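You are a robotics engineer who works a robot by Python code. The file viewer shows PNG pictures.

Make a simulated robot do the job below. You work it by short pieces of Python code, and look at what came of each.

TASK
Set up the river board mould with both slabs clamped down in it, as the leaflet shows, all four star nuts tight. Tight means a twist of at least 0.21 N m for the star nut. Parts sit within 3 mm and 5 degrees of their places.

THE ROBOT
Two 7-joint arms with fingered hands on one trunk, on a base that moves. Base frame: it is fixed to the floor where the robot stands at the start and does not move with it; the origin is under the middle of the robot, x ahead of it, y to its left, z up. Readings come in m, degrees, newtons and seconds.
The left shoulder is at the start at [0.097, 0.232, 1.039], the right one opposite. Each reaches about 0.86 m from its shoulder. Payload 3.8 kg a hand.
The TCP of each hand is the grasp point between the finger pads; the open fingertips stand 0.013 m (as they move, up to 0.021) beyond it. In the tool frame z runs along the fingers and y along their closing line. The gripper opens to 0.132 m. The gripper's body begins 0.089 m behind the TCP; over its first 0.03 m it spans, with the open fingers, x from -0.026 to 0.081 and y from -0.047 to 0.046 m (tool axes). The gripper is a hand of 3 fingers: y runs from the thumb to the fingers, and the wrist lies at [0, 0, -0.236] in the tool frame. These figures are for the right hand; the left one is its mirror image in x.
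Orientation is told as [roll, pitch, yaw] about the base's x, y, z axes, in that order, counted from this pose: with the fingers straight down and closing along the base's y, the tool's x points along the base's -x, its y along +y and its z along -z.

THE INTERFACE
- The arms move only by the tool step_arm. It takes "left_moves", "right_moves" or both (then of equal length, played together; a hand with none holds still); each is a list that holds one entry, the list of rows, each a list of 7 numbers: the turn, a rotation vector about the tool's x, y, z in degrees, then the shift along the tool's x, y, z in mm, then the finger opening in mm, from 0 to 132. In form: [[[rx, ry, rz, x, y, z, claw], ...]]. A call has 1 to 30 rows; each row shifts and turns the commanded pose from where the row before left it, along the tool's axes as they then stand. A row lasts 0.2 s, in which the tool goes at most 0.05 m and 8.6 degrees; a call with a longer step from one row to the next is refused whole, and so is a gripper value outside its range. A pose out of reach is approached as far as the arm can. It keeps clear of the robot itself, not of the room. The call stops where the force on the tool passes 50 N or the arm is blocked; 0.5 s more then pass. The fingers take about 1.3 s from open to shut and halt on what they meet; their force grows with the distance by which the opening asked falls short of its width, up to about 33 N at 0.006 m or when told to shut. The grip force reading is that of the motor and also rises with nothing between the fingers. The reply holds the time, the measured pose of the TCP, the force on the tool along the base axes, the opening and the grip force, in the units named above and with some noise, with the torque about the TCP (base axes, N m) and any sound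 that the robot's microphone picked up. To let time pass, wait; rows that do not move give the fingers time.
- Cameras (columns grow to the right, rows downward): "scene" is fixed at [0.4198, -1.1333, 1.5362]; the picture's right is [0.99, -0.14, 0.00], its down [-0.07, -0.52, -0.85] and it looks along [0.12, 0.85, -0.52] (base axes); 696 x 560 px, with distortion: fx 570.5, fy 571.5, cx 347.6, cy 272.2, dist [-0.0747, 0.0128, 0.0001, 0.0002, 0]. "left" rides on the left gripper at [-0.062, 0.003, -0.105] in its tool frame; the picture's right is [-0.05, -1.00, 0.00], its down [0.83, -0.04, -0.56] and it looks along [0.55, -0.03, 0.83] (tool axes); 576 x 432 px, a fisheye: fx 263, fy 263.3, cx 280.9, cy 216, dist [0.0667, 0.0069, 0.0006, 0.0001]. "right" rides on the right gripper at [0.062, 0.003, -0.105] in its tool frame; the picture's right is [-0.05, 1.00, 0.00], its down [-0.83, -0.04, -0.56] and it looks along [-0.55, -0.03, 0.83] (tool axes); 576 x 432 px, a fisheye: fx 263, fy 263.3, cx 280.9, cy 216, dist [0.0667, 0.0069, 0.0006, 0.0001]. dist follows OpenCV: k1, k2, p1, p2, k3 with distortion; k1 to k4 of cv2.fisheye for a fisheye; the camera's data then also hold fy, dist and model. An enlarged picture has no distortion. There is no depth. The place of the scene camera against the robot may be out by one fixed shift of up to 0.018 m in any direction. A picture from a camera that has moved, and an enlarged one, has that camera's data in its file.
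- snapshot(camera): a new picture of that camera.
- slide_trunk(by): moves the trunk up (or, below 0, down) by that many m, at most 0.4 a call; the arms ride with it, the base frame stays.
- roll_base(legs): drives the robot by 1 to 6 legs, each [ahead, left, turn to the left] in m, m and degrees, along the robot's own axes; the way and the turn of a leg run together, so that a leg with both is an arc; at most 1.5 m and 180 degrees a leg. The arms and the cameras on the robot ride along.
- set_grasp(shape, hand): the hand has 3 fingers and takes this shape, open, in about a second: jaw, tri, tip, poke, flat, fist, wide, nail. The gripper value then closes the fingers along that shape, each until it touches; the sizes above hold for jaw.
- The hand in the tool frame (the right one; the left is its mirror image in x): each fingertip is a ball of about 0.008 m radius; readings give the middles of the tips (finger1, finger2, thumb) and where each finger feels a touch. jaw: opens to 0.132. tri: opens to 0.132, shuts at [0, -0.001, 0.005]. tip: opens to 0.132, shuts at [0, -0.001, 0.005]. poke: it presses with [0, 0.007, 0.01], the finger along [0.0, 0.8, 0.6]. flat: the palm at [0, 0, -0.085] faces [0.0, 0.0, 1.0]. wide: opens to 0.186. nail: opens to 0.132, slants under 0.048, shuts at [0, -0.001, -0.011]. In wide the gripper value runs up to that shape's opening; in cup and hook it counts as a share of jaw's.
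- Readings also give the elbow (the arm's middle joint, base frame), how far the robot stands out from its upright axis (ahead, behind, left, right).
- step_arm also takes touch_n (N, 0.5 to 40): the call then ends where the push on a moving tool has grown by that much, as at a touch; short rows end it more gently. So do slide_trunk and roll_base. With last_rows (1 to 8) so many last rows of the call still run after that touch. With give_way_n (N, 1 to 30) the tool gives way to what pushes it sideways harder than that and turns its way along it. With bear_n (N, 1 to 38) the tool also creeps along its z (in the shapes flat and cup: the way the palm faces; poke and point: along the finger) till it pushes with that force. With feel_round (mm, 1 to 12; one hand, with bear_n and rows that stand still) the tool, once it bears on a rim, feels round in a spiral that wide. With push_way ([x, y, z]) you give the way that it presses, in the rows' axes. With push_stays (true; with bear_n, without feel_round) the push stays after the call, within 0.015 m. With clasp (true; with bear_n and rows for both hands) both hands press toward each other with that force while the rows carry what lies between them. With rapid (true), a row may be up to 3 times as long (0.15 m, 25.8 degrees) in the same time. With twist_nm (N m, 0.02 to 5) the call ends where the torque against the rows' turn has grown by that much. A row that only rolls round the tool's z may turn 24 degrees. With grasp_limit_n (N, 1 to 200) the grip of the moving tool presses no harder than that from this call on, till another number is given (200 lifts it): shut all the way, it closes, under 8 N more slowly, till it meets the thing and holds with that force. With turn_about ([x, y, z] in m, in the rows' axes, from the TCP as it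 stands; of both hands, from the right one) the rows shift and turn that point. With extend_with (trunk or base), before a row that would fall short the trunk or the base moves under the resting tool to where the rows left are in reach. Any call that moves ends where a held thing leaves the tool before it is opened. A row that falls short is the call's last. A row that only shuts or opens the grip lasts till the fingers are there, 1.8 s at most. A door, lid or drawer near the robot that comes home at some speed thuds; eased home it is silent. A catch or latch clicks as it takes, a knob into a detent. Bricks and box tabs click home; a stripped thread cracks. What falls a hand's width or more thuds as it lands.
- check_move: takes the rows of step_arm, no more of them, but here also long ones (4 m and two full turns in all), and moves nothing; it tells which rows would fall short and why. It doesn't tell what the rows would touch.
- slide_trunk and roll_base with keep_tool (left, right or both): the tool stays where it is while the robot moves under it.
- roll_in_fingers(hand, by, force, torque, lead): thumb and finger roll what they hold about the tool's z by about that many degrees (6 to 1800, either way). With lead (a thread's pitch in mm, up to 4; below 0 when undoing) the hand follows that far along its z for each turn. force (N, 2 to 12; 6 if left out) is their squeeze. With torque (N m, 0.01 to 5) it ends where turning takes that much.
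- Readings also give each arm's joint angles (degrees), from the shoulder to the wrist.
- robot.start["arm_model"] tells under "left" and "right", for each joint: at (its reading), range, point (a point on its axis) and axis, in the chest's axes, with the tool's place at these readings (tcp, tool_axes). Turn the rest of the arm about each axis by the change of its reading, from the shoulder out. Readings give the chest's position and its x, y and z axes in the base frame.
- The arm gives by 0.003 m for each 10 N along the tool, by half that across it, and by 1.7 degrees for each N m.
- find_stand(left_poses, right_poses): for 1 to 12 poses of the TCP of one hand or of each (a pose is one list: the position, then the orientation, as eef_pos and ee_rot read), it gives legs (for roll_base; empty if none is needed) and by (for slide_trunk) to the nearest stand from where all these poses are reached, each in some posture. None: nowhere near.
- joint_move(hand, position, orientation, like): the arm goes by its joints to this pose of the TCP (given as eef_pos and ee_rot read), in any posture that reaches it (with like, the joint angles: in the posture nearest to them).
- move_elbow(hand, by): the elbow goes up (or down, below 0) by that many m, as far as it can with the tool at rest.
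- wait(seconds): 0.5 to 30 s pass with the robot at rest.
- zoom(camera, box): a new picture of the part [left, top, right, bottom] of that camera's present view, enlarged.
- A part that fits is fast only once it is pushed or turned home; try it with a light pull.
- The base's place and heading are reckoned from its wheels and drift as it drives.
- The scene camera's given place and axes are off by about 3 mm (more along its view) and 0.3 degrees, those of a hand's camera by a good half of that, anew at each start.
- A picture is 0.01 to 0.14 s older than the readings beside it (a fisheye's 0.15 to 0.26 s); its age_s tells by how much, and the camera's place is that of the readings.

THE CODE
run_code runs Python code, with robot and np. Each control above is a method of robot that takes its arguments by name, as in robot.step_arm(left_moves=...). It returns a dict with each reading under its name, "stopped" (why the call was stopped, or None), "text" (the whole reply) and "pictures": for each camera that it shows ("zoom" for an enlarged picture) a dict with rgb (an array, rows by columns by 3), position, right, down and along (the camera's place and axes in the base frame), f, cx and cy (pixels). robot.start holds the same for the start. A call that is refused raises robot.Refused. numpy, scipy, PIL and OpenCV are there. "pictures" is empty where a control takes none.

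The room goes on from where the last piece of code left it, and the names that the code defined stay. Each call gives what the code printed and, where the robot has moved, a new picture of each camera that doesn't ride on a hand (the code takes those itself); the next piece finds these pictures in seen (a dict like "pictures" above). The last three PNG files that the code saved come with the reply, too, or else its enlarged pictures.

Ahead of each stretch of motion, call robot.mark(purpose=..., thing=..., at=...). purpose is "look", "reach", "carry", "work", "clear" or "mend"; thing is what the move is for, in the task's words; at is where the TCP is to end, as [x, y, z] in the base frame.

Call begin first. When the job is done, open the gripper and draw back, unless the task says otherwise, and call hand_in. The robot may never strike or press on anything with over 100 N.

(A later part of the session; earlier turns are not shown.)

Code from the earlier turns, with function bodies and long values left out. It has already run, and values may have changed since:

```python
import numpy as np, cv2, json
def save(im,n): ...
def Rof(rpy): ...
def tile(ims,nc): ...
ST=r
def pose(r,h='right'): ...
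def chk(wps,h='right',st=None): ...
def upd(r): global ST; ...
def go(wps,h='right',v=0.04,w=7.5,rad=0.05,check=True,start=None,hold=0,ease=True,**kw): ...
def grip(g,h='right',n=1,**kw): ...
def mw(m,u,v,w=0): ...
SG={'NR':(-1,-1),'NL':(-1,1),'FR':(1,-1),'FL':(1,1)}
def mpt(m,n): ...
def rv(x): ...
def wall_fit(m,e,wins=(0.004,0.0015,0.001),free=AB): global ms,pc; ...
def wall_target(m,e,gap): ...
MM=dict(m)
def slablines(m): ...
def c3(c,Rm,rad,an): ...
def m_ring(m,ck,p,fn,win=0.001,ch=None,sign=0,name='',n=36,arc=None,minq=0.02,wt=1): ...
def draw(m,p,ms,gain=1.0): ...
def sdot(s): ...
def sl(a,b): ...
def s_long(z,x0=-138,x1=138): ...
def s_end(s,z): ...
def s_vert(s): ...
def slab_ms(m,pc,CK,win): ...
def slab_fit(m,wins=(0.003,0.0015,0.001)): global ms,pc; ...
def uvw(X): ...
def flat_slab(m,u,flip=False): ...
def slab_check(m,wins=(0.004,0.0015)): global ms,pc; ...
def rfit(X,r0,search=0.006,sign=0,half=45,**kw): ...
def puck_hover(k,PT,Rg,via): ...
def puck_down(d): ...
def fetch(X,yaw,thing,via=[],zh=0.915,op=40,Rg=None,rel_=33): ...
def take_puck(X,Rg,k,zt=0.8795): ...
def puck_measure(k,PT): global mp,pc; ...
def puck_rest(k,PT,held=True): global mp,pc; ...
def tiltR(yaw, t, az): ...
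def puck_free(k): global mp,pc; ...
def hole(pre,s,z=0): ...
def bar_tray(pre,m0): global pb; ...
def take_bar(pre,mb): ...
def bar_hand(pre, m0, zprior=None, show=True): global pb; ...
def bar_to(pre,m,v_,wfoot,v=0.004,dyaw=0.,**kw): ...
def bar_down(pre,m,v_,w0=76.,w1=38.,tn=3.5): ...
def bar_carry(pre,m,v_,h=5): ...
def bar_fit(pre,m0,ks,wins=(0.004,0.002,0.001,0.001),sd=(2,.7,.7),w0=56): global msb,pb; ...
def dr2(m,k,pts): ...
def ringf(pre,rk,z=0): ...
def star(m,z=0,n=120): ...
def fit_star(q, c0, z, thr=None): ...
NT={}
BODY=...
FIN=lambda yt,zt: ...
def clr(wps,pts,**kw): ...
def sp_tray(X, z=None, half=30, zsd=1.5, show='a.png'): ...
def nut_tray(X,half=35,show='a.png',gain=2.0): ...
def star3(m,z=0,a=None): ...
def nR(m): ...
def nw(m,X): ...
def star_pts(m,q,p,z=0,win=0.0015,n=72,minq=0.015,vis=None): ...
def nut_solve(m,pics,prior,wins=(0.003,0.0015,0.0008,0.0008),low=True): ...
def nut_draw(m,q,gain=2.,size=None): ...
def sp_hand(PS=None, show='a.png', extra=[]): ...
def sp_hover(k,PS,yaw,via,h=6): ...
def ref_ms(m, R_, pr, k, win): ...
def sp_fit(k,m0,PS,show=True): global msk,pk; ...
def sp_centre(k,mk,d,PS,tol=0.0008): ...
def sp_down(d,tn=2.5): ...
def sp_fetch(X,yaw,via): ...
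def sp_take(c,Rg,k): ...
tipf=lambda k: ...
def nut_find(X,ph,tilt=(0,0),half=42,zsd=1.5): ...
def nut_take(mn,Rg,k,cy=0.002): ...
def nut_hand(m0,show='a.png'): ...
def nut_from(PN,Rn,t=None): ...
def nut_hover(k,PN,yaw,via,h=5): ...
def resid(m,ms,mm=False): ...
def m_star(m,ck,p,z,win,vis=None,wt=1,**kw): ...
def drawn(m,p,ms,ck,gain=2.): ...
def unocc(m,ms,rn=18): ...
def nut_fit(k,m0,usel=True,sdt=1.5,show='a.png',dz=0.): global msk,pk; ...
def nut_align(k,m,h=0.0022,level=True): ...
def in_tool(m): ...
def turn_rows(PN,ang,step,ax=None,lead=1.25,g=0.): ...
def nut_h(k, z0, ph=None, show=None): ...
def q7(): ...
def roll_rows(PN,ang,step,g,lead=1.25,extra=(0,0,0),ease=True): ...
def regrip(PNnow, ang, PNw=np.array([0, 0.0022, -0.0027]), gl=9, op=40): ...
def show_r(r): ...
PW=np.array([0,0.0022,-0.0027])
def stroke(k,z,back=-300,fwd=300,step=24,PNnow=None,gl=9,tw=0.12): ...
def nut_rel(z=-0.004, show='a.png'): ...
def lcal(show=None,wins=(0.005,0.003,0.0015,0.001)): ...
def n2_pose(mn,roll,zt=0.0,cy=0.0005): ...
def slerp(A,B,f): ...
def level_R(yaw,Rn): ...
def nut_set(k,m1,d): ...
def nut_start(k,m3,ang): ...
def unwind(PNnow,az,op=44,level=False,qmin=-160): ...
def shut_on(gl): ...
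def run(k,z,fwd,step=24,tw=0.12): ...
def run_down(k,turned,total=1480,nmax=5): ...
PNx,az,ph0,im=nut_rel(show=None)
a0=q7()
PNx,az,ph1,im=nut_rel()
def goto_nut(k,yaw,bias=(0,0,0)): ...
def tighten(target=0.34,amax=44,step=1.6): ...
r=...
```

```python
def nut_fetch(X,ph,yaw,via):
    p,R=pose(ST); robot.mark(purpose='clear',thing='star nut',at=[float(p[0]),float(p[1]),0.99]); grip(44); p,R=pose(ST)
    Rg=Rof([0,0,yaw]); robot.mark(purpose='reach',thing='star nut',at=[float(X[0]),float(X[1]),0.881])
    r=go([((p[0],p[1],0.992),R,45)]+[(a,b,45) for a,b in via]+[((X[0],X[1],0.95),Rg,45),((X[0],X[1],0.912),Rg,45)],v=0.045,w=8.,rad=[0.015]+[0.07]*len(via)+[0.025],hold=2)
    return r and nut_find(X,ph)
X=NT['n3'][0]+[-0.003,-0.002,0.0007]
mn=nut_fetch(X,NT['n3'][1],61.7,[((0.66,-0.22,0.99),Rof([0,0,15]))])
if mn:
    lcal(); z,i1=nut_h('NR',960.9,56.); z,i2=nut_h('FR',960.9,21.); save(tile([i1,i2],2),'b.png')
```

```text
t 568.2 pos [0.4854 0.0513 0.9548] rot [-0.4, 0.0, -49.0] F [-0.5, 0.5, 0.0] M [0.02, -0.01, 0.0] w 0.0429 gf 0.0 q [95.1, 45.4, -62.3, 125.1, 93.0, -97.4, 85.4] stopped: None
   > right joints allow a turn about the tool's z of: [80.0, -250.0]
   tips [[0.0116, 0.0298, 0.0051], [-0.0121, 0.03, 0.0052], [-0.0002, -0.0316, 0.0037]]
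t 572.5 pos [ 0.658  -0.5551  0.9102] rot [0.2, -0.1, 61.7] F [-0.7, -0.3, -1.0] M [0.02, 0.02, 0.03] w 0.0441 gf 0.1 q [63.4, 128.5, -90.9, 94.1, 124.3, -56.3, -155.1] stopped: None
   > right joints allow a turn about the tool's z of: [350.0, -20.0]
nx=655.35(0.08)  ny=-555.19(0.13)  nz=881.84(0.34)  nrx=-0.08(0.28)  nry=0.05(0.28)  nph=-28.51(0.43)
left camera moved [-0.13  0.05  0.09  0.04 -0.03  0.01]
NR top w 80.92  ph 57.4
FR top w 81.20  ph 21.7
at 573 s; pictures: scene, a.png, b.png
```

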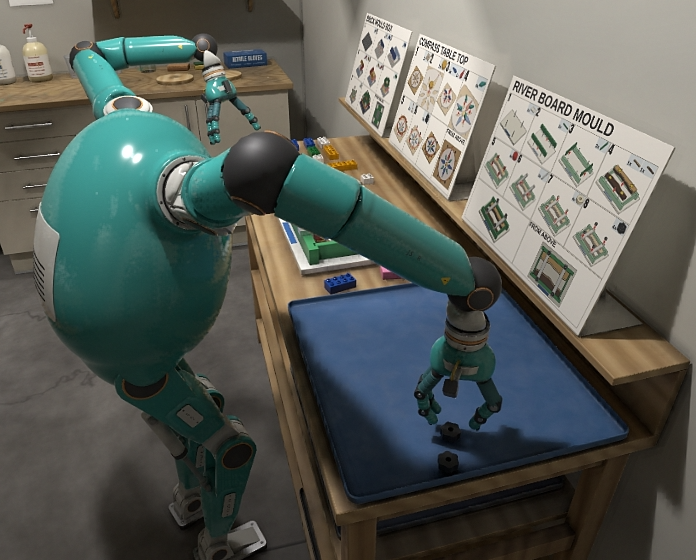

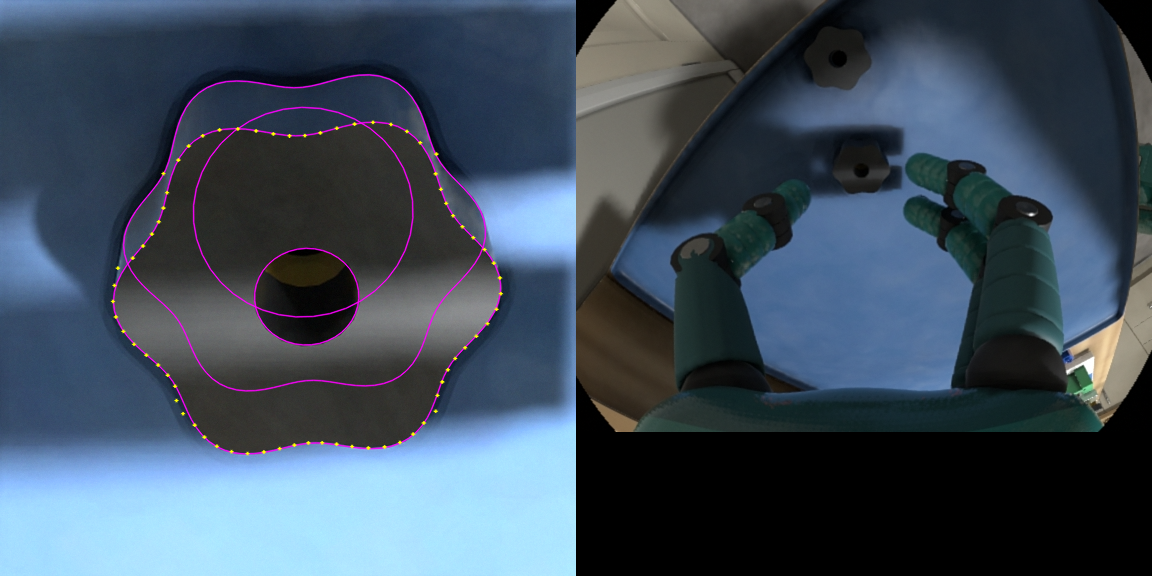

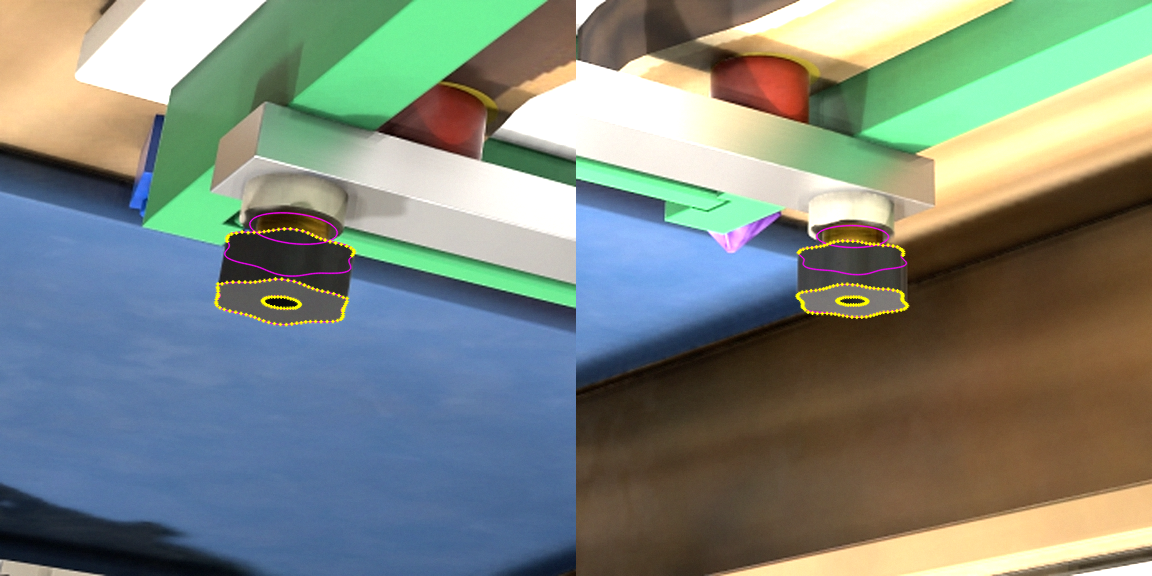

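```python
import inspect
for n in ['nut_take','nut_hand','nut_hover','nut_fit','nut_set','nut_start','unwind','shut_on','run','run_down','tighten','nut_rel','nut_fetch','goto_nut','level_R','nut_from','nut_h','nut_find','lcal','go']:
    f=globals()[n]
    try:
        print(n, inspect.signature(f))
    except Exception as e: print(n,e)
print(pose(ST)[0], q7(), mn)
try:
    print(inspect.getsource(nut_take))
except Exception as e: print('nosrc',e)
```

```text
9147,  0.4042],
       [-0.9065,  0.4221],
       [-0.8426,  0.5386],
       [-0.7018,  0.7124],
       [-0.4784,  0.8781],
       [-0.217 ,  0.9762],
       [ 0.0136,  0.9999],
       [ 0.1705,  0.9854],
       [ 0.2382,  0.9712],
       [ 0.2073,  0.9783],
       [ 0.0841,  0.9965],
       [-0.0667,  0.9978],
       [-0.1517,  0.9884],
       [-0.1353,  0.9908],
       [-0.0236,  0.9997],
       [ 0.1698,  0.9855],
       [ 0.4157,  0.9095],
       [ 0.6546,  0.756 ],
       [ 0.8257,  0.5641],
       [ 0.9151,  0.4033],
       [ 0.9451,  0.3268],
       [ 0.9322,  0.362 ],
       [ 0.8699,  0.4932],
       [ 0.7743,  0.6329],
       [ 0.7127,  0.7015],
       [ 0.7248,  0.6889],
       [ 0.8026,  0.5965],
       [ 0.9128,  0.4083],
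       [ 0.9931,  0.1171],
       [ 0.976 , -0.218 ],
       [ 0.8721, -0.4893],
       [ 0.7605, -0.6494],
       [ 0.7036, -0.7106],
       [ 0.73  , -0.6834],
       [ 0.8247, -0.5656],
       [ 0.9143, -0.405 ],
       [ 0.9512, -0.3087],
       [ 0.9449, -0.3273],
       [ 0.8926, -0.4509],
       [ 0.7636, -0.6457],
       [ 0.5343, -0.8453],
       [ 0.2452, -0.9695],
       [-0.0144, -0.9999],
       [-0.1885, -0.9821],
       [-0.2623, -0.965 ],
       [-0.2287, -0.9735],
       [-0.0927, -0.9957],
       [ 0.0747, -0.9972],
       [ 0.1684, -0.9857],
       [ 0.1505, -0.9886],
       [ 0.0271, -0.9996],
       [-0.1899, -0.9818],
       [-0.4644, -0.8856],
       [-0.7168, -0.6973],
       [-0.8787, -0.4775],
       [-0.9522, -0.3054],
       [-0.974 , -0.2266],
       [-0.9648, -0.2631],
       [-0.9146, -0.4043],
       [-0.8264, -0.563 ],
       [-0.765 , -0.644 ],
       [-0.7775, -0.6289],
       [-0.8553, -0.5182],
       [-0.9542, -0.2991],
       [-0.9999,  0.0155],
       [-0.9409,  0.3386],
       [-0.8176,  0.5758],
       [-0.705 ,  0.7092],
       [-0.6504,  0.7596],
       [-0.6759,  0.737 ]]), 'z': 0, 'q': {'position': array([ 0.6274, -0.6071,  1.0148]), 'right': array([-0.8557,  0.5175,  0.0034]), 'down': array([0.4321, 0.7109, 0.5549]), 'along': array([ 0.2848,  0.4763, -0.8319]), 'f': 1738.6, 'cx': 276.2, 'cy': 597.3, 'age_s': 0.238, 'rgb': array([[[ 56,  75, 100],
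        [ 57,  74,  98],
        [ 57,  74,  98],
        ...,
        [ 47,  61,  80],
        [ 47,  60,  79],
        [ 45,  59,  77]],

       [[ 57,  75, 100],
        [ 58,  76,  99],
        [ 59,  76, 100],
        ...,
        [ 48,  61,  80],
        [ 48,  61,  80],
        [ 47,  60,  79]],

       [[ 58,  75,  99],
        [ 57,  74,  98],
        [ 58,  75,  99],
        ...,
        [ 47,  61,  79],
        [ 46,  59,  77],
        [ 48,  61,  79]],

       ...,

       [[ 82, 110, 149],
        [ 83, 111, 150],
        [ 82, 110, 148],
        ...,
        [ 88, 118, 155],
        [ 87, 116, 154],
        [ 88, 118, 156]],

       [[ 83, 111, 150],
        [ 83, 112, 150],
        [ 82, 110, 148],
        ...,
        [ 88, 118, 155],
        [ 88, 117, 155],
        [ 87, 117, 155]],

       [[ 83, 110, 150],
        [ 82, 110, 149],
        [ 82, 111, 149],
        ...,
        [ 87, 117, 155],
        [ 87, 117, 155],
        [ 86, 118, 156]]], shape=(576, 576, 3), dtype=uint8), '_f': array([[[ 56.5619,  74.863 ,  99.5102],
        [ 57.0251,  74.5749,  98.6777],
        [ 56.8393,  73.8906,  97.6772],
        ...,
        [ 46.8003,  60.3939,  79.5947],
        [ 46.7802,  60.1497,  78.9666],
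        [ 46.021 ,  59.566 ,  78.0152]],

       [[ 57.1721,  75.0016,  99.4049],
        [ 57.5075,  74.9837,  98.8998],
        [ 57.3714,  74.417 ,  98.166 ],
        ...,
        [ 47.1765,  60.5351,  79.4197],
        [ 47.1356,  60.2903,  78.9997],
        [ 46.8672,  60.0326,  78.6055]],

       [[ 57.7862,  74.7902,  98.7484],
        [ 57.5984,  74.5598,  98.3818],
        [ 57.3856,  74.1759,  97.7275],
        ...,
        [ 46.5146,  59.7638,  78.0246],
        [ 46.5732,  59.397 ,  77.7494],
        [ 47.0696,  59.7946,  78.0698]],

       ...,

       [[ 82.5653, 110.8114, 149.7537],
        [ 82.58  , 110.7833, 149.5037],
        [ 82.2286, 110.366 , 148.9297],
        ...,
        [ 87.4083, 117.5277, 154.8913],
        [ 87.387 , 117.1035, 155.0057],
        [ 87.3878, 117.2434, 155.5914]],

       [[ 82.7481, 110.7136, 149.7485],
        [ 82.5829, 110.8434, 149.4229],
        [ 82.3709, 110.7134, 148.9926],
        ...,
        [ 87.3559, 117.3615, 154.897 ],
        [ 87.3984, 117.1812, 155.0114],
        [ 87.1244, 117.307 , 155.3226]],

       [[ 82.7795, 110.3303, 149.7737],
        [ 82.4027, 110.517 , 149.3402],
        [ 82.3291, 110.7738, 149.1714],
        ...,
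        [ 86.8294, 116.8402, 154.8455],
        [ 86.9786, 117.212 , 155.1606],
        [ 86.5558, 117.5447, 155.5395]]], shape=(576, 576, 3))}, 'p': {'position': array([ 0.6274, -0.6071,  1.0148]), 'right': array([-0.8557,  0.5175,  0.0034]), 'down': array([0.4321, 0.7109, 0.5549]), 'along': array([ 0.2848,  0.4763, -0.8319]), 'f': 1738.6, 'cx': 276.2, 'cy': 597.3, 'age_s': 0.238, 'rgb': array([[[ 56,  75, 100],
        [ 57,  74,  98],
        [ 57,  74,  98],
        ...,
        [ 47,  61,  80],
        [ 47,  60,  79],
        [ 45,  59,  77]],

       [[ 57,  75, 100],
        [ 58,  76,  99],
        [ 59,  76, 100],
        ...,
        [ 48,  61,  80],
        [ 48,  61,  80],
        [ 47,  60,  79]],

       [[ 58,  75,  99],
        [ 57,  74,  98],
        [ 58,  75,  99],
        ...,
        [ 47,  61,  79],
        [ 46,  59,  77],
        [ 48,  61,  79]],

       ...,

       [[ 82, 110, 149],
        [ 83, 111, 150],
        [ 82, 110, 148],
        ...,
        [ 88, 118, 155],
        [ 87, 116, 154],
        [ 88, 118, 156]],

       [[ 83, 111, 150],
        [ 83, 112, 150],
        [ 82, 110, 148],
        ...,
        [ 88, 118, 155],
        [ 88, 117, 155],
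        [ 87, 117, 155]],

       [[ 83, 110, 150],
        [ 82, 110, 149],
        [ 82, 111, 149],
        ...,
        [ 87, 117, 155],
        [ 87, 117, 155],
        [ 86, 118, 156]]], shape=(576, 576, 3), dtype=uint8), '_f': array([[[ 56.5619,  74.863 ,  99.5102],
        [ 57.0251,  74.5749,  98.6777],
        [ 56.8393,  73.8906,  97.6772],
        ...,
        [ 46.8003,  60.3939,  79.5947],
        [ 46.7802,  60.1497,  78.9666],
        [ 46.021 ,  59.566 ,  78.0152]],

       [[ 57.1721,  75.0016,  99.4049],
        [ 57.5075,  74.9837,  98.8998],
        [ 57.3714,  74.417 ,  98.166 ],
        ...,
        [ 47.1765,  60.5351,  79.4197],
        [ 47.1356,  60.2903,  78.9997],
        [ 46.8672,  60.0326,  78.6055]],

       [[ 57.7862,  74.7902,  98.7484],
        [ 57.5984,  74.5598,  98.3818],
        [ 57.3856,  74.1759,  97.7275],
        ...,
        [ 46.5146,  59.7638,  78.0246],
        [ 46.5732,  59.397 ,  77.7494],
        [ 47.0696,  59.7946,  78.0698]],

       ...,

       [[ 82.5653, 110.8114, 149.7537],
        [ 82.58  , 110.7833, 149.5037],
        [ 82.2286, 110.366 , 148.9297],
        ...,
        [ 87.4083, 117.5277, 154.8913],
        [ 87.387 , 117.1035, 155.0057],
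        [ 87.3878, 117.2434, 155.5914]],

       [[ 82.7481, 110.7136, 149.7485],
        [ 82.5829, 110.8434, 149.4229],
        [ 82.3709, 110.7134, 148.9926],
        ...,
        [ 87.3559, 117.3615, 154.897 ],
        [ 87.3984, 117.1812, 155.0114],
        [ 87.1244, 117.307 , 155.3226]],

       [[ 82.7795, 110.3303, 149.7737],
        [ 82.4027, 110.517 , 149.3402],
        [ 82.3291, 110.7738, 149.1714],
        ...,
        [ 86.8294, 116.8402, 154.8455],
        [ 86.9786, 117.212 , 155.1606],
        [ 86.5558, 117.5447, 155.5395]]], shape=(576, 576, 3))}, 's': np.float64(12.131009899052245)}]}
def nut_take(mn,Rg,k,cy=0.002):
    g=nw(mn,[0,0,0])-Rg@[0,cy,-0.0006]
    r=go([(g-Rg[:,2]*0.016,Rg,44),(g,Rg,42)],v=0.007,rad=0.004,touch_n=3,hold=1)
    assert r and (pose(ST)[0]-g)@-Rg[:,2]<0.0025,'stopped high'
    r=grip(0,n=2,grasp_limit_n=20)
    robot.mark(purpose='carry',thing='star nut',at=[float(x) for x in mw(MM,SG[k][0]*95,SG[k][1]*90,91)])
at 573 s; pictures: none, as the robot has not moved
```

```python
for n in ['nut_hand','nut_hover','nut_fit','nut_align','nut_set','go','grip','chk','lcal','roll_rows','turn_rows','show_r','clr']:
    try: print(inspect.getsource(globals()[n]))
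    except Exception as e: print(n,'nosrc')
print(pose(ST)[0], q7(), {k:round(float(v),2) for k,v in mn.items() if np.isscalar(v)}, PW)
```

```text
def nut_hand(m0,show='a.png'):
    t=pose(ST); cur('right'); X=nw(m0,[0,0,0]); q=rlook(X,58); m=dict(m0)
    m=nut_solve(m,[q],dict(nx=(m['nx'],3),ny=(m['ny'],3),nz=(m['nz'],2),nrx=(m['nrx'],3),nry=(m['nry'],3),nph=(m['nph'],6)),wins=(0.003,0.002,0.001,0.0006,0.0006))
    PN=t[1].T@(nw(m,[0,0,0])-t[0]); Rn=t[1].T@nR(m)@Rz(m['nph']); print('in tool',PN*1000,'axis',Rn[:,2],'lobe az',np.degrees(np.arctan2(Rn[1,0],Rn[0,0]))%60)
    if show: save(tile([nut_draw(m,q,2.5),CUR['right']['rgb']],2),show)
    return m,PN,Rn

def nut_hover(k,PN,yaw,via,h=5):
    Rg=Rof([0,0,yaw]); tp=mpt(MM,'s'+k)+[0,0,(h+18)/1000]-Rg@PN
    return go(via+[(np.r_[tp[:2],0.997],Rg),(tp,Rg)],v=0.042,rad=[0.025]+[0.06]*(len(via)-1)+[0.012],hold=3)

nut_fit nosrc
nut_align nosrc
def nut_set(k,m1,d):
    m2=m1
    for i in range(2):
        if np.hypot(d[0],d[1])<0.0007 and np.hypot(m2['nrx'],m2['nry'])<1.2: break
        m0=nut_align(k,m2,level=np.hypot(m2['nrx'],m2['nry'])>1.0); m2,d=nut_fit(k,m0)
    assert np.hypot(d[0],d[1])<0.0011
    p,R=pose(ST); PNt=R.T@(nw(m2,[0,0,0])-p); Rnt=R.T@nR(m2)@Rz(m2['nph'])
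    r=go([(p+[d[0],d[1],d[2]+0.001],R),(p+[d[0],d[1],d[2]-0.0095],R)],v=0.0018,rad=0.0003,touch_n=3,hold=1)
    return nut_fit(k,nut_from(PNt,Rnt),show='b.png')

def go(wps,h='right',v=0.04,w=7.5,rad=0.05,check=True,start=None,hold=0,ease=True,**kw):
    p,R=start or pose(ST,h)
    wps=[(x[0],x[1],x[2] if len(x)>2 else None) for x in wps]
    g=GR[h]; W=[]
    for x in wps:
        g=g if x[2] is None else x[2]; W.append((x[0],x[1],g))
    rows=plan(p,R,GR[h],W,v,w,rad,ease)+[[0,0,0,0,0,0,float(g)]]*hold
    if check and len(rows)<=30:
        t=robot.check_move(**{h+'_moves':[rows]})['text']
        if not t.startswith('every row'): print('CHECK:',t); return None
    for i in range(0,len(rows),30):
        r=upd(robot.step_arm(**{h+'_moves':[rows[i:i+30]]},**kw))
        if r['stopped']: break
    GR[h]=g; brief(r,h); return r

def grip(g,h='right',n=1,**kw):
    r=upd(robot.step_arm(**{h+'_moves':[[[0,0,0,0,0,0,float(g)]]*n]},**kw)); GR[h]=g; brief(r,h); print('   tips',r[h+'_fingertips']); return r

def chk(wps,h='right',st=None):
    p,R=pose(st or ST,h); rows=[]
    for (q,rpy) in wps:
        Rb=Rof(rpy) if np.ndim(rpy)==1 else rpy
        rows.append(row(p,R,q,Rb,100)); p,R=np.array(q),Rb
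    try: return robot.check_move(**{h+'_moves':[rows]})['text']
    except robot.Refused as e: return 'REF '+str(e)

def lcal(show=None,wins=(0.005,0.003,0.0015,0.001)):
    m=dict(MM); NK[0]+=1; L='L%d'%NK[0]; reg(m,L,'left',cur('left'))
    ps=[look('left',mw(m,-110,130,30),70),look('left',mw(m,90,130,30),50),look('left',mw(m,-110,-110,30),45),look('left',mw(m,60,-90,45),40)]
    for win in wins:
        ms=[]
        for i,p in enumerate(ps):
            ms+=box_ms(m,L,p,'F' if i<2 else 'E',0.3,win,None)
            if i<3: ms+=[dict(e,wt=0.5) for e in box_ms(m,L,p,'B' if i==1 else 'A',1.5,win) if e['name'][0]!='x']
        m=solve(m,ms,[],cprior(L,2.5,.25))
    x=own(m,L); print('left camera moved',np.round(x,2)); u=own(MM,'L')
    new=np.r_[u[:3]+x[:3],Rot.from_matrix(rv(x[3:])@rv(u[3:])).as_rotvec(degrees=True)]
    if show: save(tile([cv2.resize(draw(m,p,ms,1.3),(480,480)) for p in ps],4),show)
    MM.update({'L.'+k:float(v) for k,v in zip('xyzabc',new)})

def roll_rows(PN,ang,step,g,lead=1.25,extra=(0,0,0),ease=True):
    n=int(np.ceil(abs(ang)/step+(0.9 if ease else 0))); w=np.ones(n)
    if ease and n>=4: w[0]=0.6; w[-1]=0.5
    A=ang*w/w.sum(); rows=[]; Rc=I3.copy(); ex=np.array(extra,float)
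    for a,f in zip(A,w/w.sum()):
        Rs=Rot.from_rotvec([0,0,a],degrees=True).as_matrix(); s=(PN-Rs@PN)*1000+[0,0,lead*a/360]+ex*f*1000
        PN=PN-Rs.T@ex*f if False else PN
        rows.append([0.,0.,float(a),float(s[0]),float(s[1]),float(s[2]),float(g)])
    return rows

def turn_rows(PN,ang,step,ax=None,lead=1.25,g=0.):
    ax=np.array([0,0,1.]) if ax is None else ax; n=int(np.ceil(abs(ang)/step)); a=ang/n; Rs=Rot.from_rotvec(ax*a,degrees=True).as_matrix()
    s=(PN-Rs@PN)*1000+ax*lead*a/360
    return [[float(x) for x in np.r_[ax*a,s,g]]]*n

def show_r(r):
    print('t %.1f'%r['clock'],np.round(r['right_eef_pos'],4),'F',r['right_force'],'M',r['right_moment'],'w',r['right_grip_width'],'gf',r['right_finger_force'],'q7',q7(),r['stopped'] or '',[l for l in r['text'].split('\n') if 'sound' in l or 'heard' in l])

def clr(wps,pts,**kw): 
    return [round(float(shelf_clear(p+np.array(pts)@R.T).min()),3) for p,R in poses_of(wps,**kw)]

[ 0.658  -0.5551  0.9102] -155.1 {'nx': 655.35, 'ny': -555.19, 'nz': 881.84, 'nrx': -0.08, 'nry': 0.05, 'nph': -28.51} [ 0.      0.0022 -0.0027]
at 573 s; pictures: none, as the robot has not moved
```

```python
robot.mark(purpose='reach',thing='star nut',at=[0.657,-0.555,0.882])
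Rg=Rof([0,0,mn['nph']+90]); nut_take(mn,Rg,'FL'); mh,PN,Rn=nut_hand(mn); print(q7())
```

```text
t 574.3 pos [ 0.6564 -0.5572  0.8808] rot [0.1, -0.1, 61.7] F [0.1, 0.7, 0.1] M [0.01, 0.03, -0.02] w 0.0421 gf 0.1 q [62.5, 126.1, -94.2, 94.2, 124.6, -51.5, -155.4] stopped: None
   > right joints allow a turn about the tool's z of: [350.0, -20.0]
t 575.9 pos [ 0.6564 -0.557   0.8809] rot [0.1, -0.1, 61.7] F [-0.2, 0.6, -0.9] M [0.02, -0.01, 0.01] w 0.0235 gf 19.7 q [62.5, 126.1, -94.2, 94.2, 124.6, -51.5, -155.3] stopped: None
   > right_touch: [[0.0081, 0.0144, 0.0051], [-0.0081, 0.016, 0.0053], [-0.0017, -0.0135, 0.0037]]
   > right joints allow a turn about the tool's z of: [350.0, -20.0]
   tips [[0.0122, 0.0184, 0.0045], [-0.0115, 0.0203, 0.0054], [0.0, -0.0187, 0.0034]]
nx=654.25(0.08)  ny=-554.32(0.11)  nz=883.33(0.24)  nrx=-2.19(0.38)  nry=-1.09(0.48)  nph=-27.50(0.44)
in tool [-1.3463  3.1714 -2.4204] axis [-0.0264  0.0366 -0.999 ] lobe az 29.169105028708003
-155.3
at 576 s; pictures: scene, a.png
```

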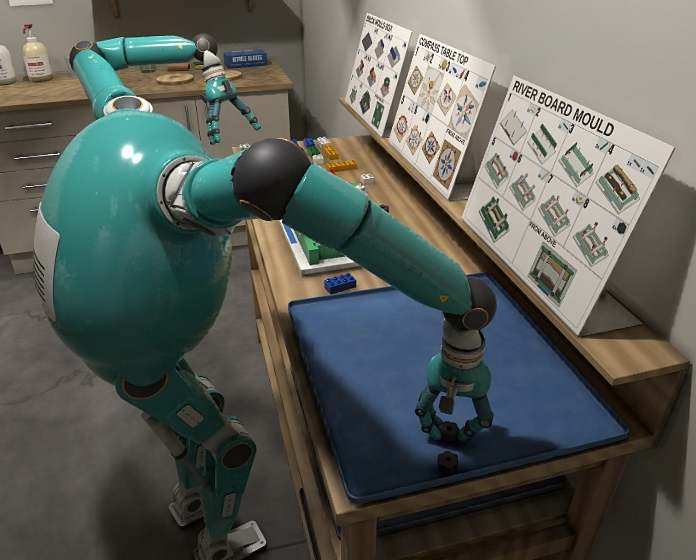

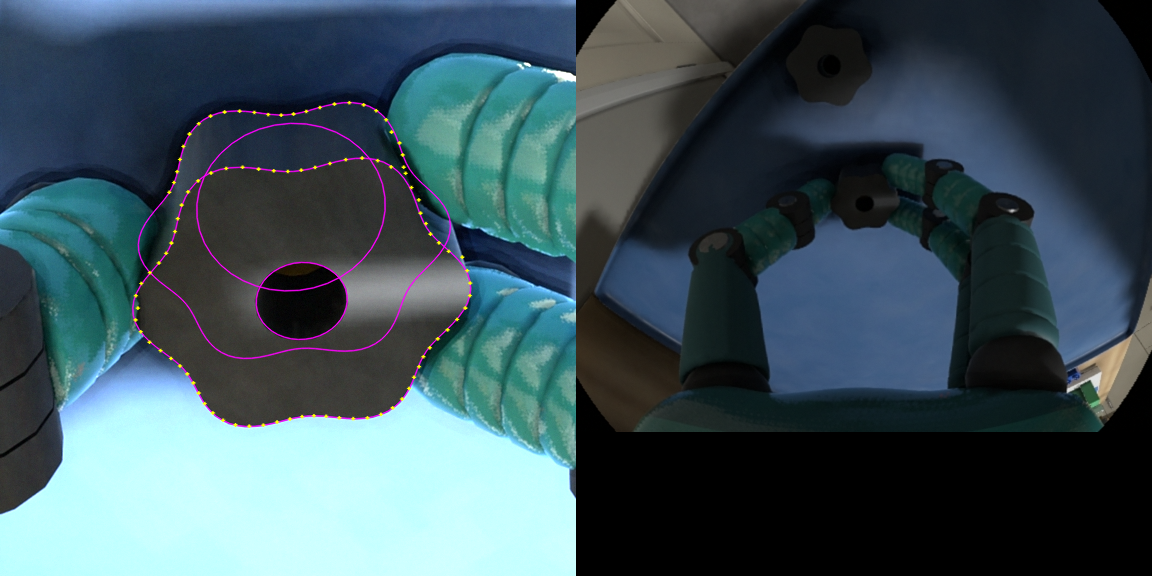

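```python
p,R=pose(ST); print(mpt(MM,'sFL'),mpt(MM,'sNL'),mpt(MM,'sFR'),mpt(MM,'sNR'))
Rg=level_R(140,Rn); tp=mpt(MM,'sFL')+[0,0,0.023]-Rg@PN
W=[(p+[0,0.003,0.07],R),((0.66,-0.2,0.995),Rof([0,0,100])),(np.r_[tp[:2],1.0],Rg),(tp,Rg)]
print(tp); print(chk(W))
print(min(clr(W,BODY)))
print(ST['right_joint_angles'] if 'right_joint_angles' in ST else [k for k in ST.keys()])
```

```text
[0.6521 0.2589 0.9549] [0.4639 0.2326 0.9549] [0.677  0.0807 0.9549] [0.4888 0.0543 0.9549]
[0.655  0.2605 0.9753]
every row is in reach
right fingertips at the last pose, as now bent (base frame): [[0.655, 0.239, 0.969], [0.636, 0.254, 0.97], [0.67, 0.276, 0.969]]
0.042
['stopped', 'text', 'clock', 'left_eef_pos', 'left_ee_rot', 'left_force', 'left_mean force', 'left_moment', 'left_grip_width', 'left_finger_force', 'left_shape', 'left_fingertips', 'left_joint angles', 'left_elbow', 'right_eef_pos', 'right_ee_rot', 'right_force', 'right_mean force', 'right_moment', 'right_grip_width', 'right_finger_force', 'right_shape', 'right_fingertips', 'right_touch', 'right_joint angles', 'right_elbow', "right joints allow a turn about the tool's z of", 'trunk travel left (down, up)', 'robot x, y, heading', 'stands out', 'chest position', 'chest axes', 'pictures']
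at 576 s; pictures: scene
```

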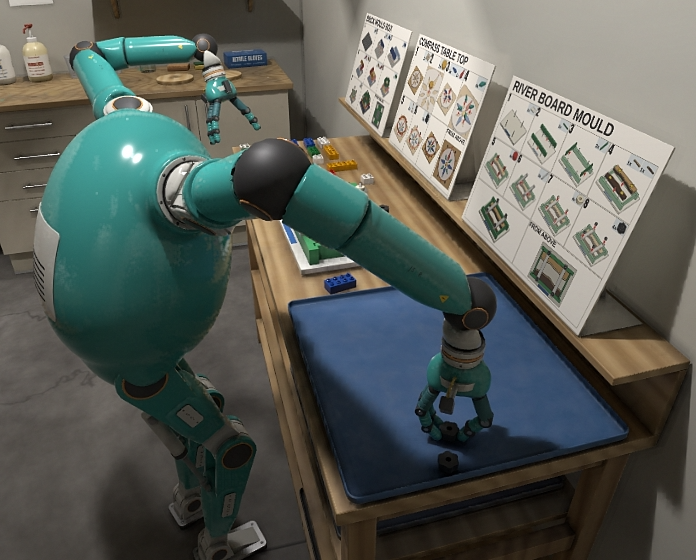

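```python
r=go(W,v=0.042,rad=[0.025,0.06,0.012],hold=3); print(q7())
lcal(); m1,d=nut_fit('FL',nut_from(PN,Rn)); print(d)
```

```text
t 581.4 pos [0.661  0.2618 0.9742] rot [1.6, -1.2, 139.7] F [0.5, 0.1, 0.3] M [0.01, 0.01, 0.01] w 0.0223 gf 14.0 q [112.0, 9.0, -66.4, 29.2, 87.4, -96.6, -159.6] stopped: None
   > right_touch: [[0.0071, 0.0141, 0.005], [-0.0091, 0.0162, 0.0047], [-0.0005, -0.0129, 0.0034]]
   > right joints allow a turn about the tool's z of: [330.0, -10.0]
-159.6
left camera moved [ 0.04 -0.14  0.06 -0.01 -0.   -0.02]
nx=659.44(0.29)  ny=262.34(0.24)  nz=976.24(0.17)  nrx=-0.18(0.36)  nry=0.30(0.33)  nph=51.67(0.48)
L132.x=-0.16(0.46)  L132.y=0.00(0.42)  L132.z=-0.02(0.42)  L132.a=0.01(0.07)  L132.b=0.01(0.05)  L132.c=-0.02(0.05)  R132.x=1.28(0.30)  R132.y=0.96(0.25)  R132.z=-0.09(0.31)  R132.a=0.02(0.15)  R132.b=-0.01(0.14)  R132.c=0.04(0.14)
hub foot to stud tip (mm) [-7.291  -3.3656 -2.6782]
[-0.0073 -0.0034 -0.0027]
at 581 s; pictures: scene, a.png
```

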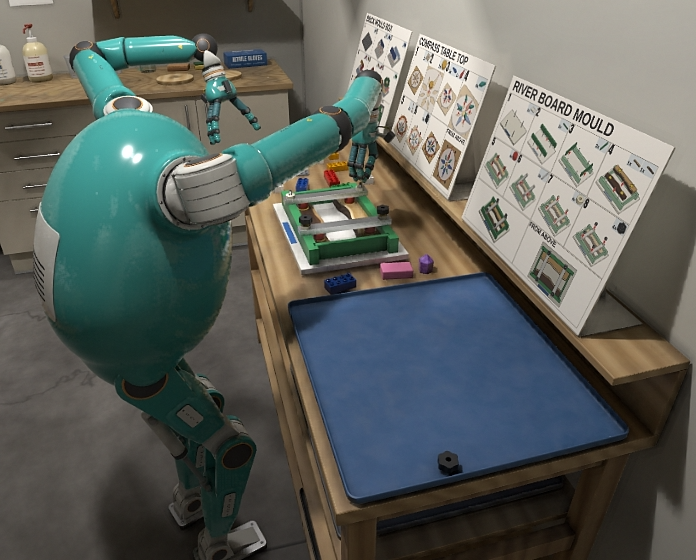

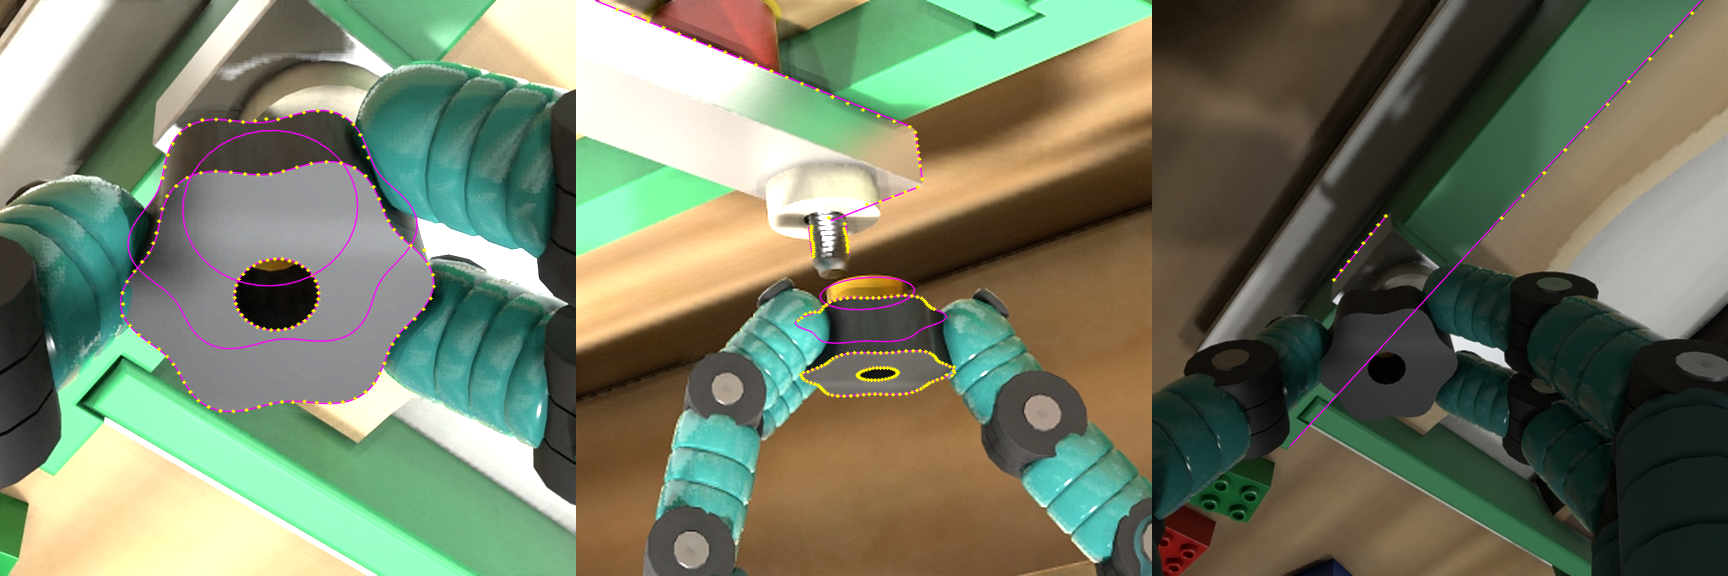

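```python
m3,d=nut_set('FL',m1,d); print(d, m3['nz']-MM['z'], q7(), ST['right_joint angles'])
```

```text
t 583.3 pos [0.6514 0.2588 0.9746] rot [1.7, -1.2, 139.7] F [-0.3, 0.3, 0.0] M [0.02, 0.02, 0.01] w 0.0223 gf 13.7 q [110.5, 12.0, -66.0, 37.3, 87.4, -97.0, -154.7] stopped: None
   > right_touch: [[0.0064, 0.0145, 0.0042], [-0.0085, 0.0161, 0.0053], [-0.0005, -0.0125, 0.0036]]
   > right joints allow a turn about the tool's z of: [320.0, -10.0]
nx=649.38(0.25)  ny=258.80(0.22)  nz=976.10(0.16)  nrx=-0.22(0.36)  nry=0.23(0.34)  nph=51.64(0.48)
L133.x=-0.16(0.46)  L133.y=0.03(0.42)  L133.z=-0.12(0.42)  L133.a=0.02(0.07)  L133.b=0.02(0.05)  L133.c=-0.01(0.05)  R133.x=0.76(0.25)  R133.y=0.48(0.22)  R133.z=-0.80(0.31)  R133.a=0.02(0.14)  R133.b=0.00(0.14)  R133.c=0.04(0.14)
hub foot to stud tip (mm) [ 2.7419  0.1939 -2.5344]
t 584.4 pos [0.6534 0.259  0.9737] rot [1.7, -1.2, 139.7] F [0.2, -0.1, -0.7] M [0.0, 0.01, 0.01] w 0.0223 gf 14.1 q [110.6, 11.8, -66.0, 36.4, 87.3, -97.0, -155.4] stopped: None
   > right_touch: [[0.0075, 0.0139, 0.0047], [-0.0092, 0.0157, 0.0048], [-0.0011, -0.0126, 0.0038]]
   > right joints allow a turn about the tool's z of: [330.0, -10.0]
nx=651.99(0.26)  ny=258.41(0.22)  nz=975.84(0.17)  nrx=-0.21(0.36)  nry=0.17(0.34)  nph=51.66(0.48)
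L134.x=-0.18(0.46)  L134.y=0.03(0.42)  L134.z=-0.12(0.42)  L134.a=0.02(0.07)  L134.b=0.02(0.05)  L134.c=-0.01(0.05)  R134.x=1.37(0.26)  R134.y=-0.12(0.23)  R134.z=-0.13(0.31)  R134.a=0.03(0.14)  R134.b=-0.00(0.14)  R134.c=0.04(0.14)
hub foot to stud tip (mm) [ 0.1206  0.5738 -2.2767]
t 586.6 pos [0.6544 0.2592 0.9651] rot [1.7, -1.2, 139.6] F [-0.2, -2.5, -0.1] M [0.0, -0.01, 0.0] w 0.0226 gf 17.2 q [109.8, 11.2, -66.1, 35.8, 86.8, -96.2, -155.7] stopped: stopped in row 8 (right hand): the force on the tool changed by as much as was asked; the commanded pose now lies on the row's line, as far along as the tool got
   > right_touch: [[0.0077, 0.0149, 0.0045], [-0.0086, 0.0166, 0.0049], [-0.0012, -0.0123, 0.0049]]
   > right joints allow a turn about the tool's z of: [330.0, -10.0]
   > stopped in row 8 (right hand): the force on the tool changed by as much as was asked; the commanded pose now lies on the row's line, as far along as the tool got
nx=652.10(0.26)  ny=258.95(0.23)  nz=966.14(0.16)  nrx=0.10(0.36)  nry=-0.09(0.34)  nph=51.79(0.49)
L135.x=-0.13(0.46)  L135.y=0.03(0.42)  L135.z=-0.17(0.42)  L135.a=0.02(0.07)  L135.b=0.03(0.05)  L135.c=-0.01(0.05)  R135.x=0.55(0.26)  R135.y=0.43(0.24)  R135.z=-1.56(0.31)  R135.a=0.02(0.14)  R135.b=0.01(0.14)  R135.c=0.04(0.14)
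hub foot to stud tip (mm) [-0.0757 -0.0619  7.4254]
[-0.0001 -0.0001  0.0074] 86.12655589481437 -155.7 [109.8, 11.2, -66.1, 35.8, 86.8, -96.2, -155.7]
at 587 s; pictures: scene, a.png, b.png
```

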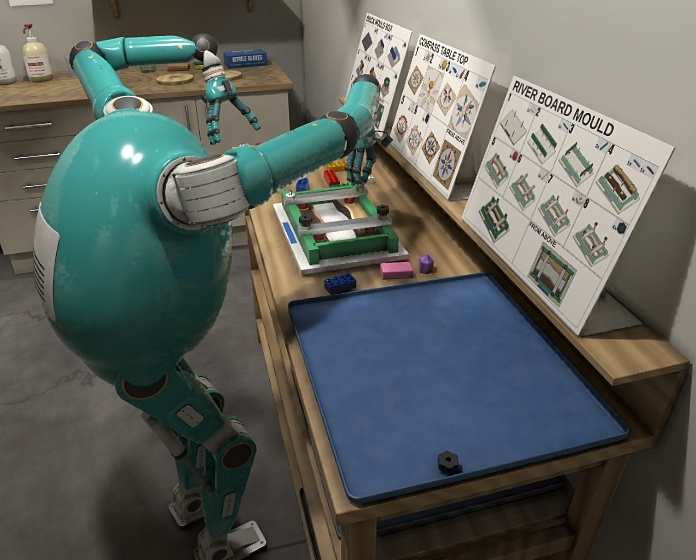

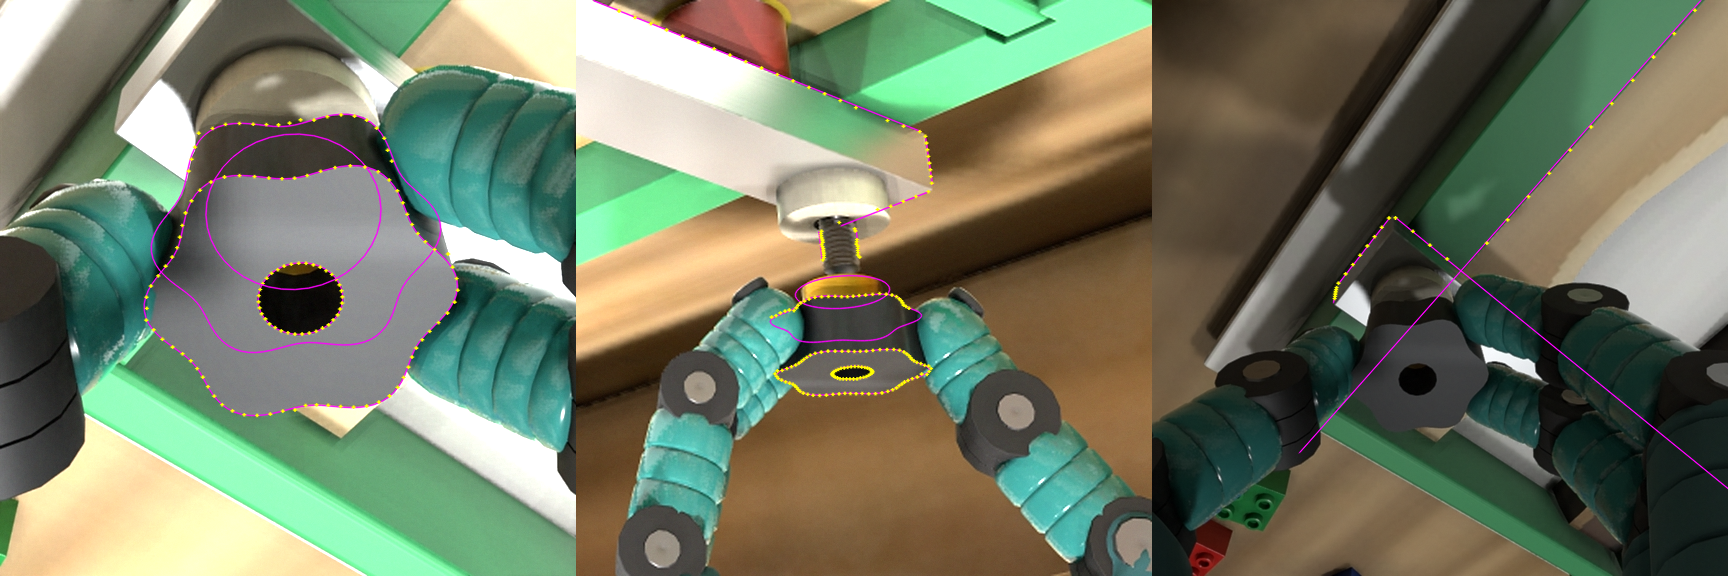

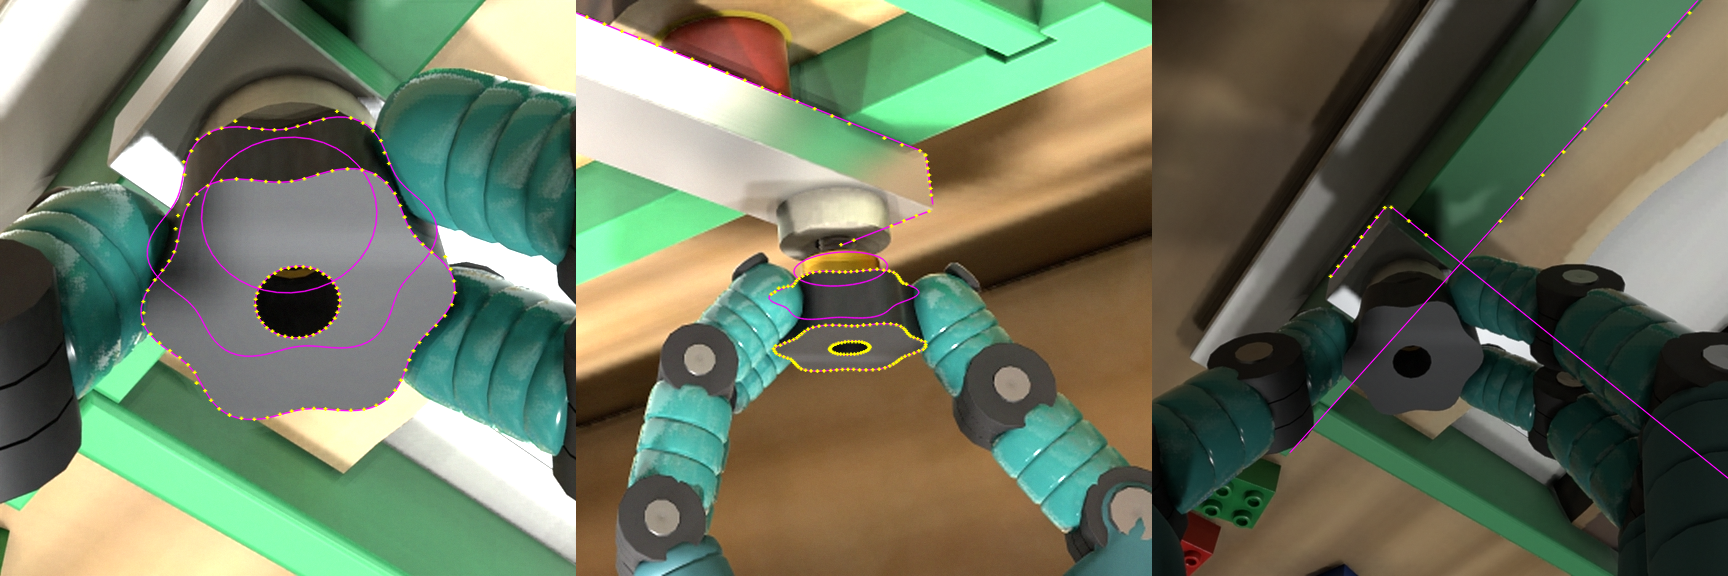

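```python
a0=q7(); r,PN3,Rn3=nut_start('FL',m3,315); turned=q7()-a0
z,im=nut_h('FL',m3['nz']-1.1,None,'b.png'); print(turned, ST['right_joint angles'])
mh,PNx,Rnx=nut_hand(nut_from(PN3,Rn3)); az=np.degrees(np.arctan2(Rnx[1,0],Rnx[0,0]))%60
```

```text
t 590.9 [0.6501 0.2579 0.9621] F [2.5, -3.1, 3.1] M [-0.01, -0.02, 0.02] w 0.0221 gf 20.0 q7 8.2  []
t 595.1 [0.6537 0.2618 0.9616] F [1.7, -2.8, 2.4] M [0.01, -0.01, 0.05] w 0.022 gf 20.4 q7 155.2  []
FL top w 85.08  ph 0.0
310.9 [105.5, 4.5, -41.8, 31.1, 60.0, -104.1, 155.2]
nx=651.93(0.14)  ny=258.59(0.05)  nz=964.59(0.25)  nrx=-0.18(0.45)  nry=-0.22(0.38)  nph=99.04(0.42)
in tool [-2.1089  3.143  -2.8335] axis [-0.0297  0.028  -0.9992] lobe az 25.766321060210686
at 595 s; pictures: scene, b.png, a.png
```

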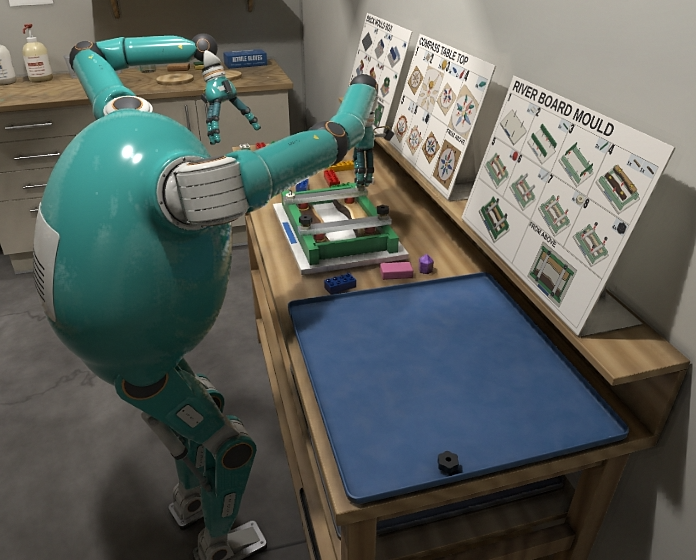

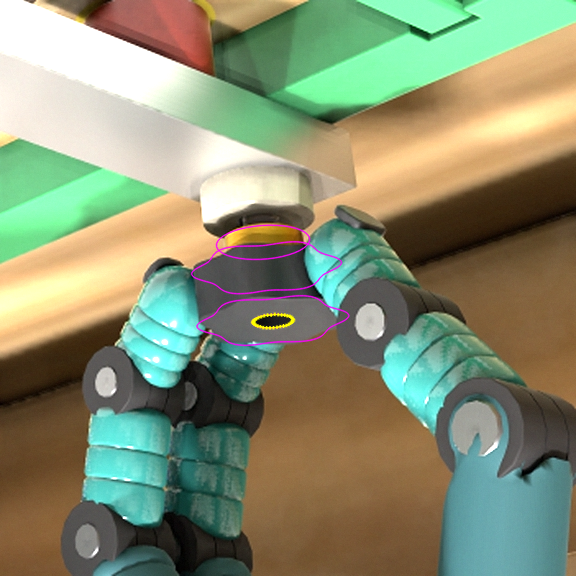

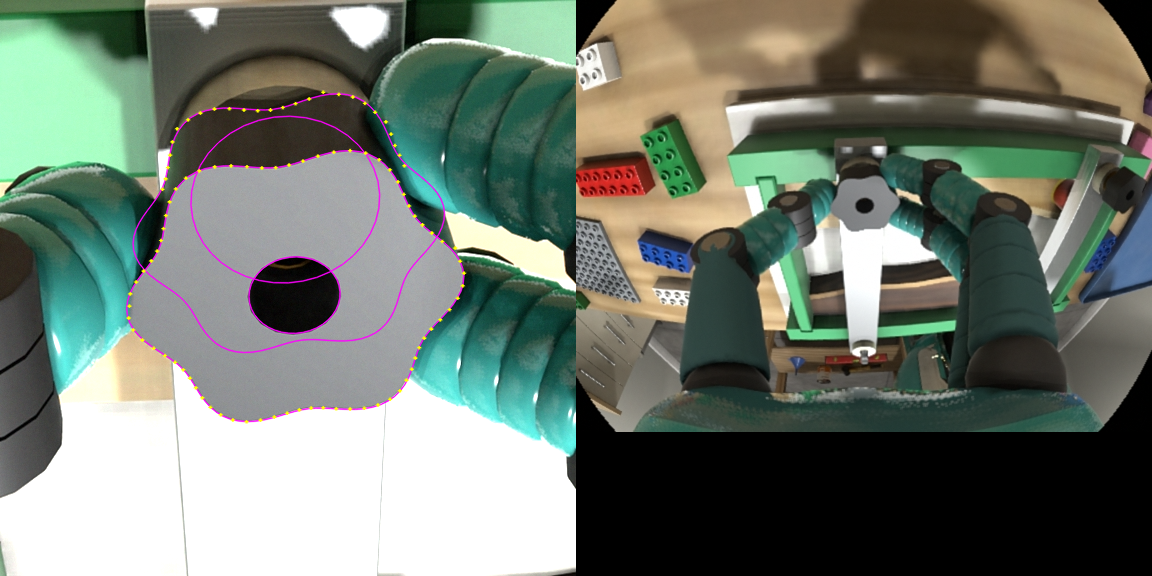

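```python
am=robot.start['arm_model']['right']
js=am['joints'] if 'joints' in am else am
for j in (js if isinstance(js,list) else js.values()):
    try: print(j['at'],j['range'])
    except Exception as e: pass
print(ST['right_elbow'],ST['chest position'],ST['trunk travel left (down, up)'], az, PNx)
```

```text
[0.5334, 0.0015, 1.1526] [0.1708, -0.0476, 1.151] [-0.446, 0.036] 25.766321060210686 [-0.0021  0.0031 -0.0028]
at 595 s; pictures: none, as the robot has not moved
```

```python
print(str(am)[:1500])
```

```text
{'at': [46.54, 128.11, 29.65, 106.97, 142.03, -113.89, -42.99], 'range': [[-66.0, 170.0], [-23.0, 147.0], [-147.0, 147.0], [2.0, 144.0], [-164.0, 164.0], [-115.0, 115.0], [-172.0, 172.0]], 'point': [[0.02, -0.1739, 0.0], [0.0348, -0.241, 0.0061], [0.0097, -0.3203, 0.0555], [-0.041, -0.492, 0.196], [-0.015, -0.4477, 0.2814], [0.0511, -0.3123, 0.4165], [0.0794, -0.3123, 0.3694]], 'axis': [[0.0, -0.9553, 0.2955], [-0.6878, -0.2145, -0.6935], [-0.2592, -0.8198, 0.5107], [-0.9295, 0.3553, 0.0987], [0.3266, 0.6689, 0.6678], [0.6274, -0.6818, 0.3761], [0.514, -0.0001, -0.8578]], 'slides': [False, False, False, False, False, False, False], 'tcp': [0.1726, -0.3123, 0.2138], 'tool_axes': [[-0.8578, 0.0, -0.514], [0.0, 1.0, -0.0001], [0.514, -0.0001, -0.8578]]}
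at 595 s; pictures: none, as the robot has not moved
```

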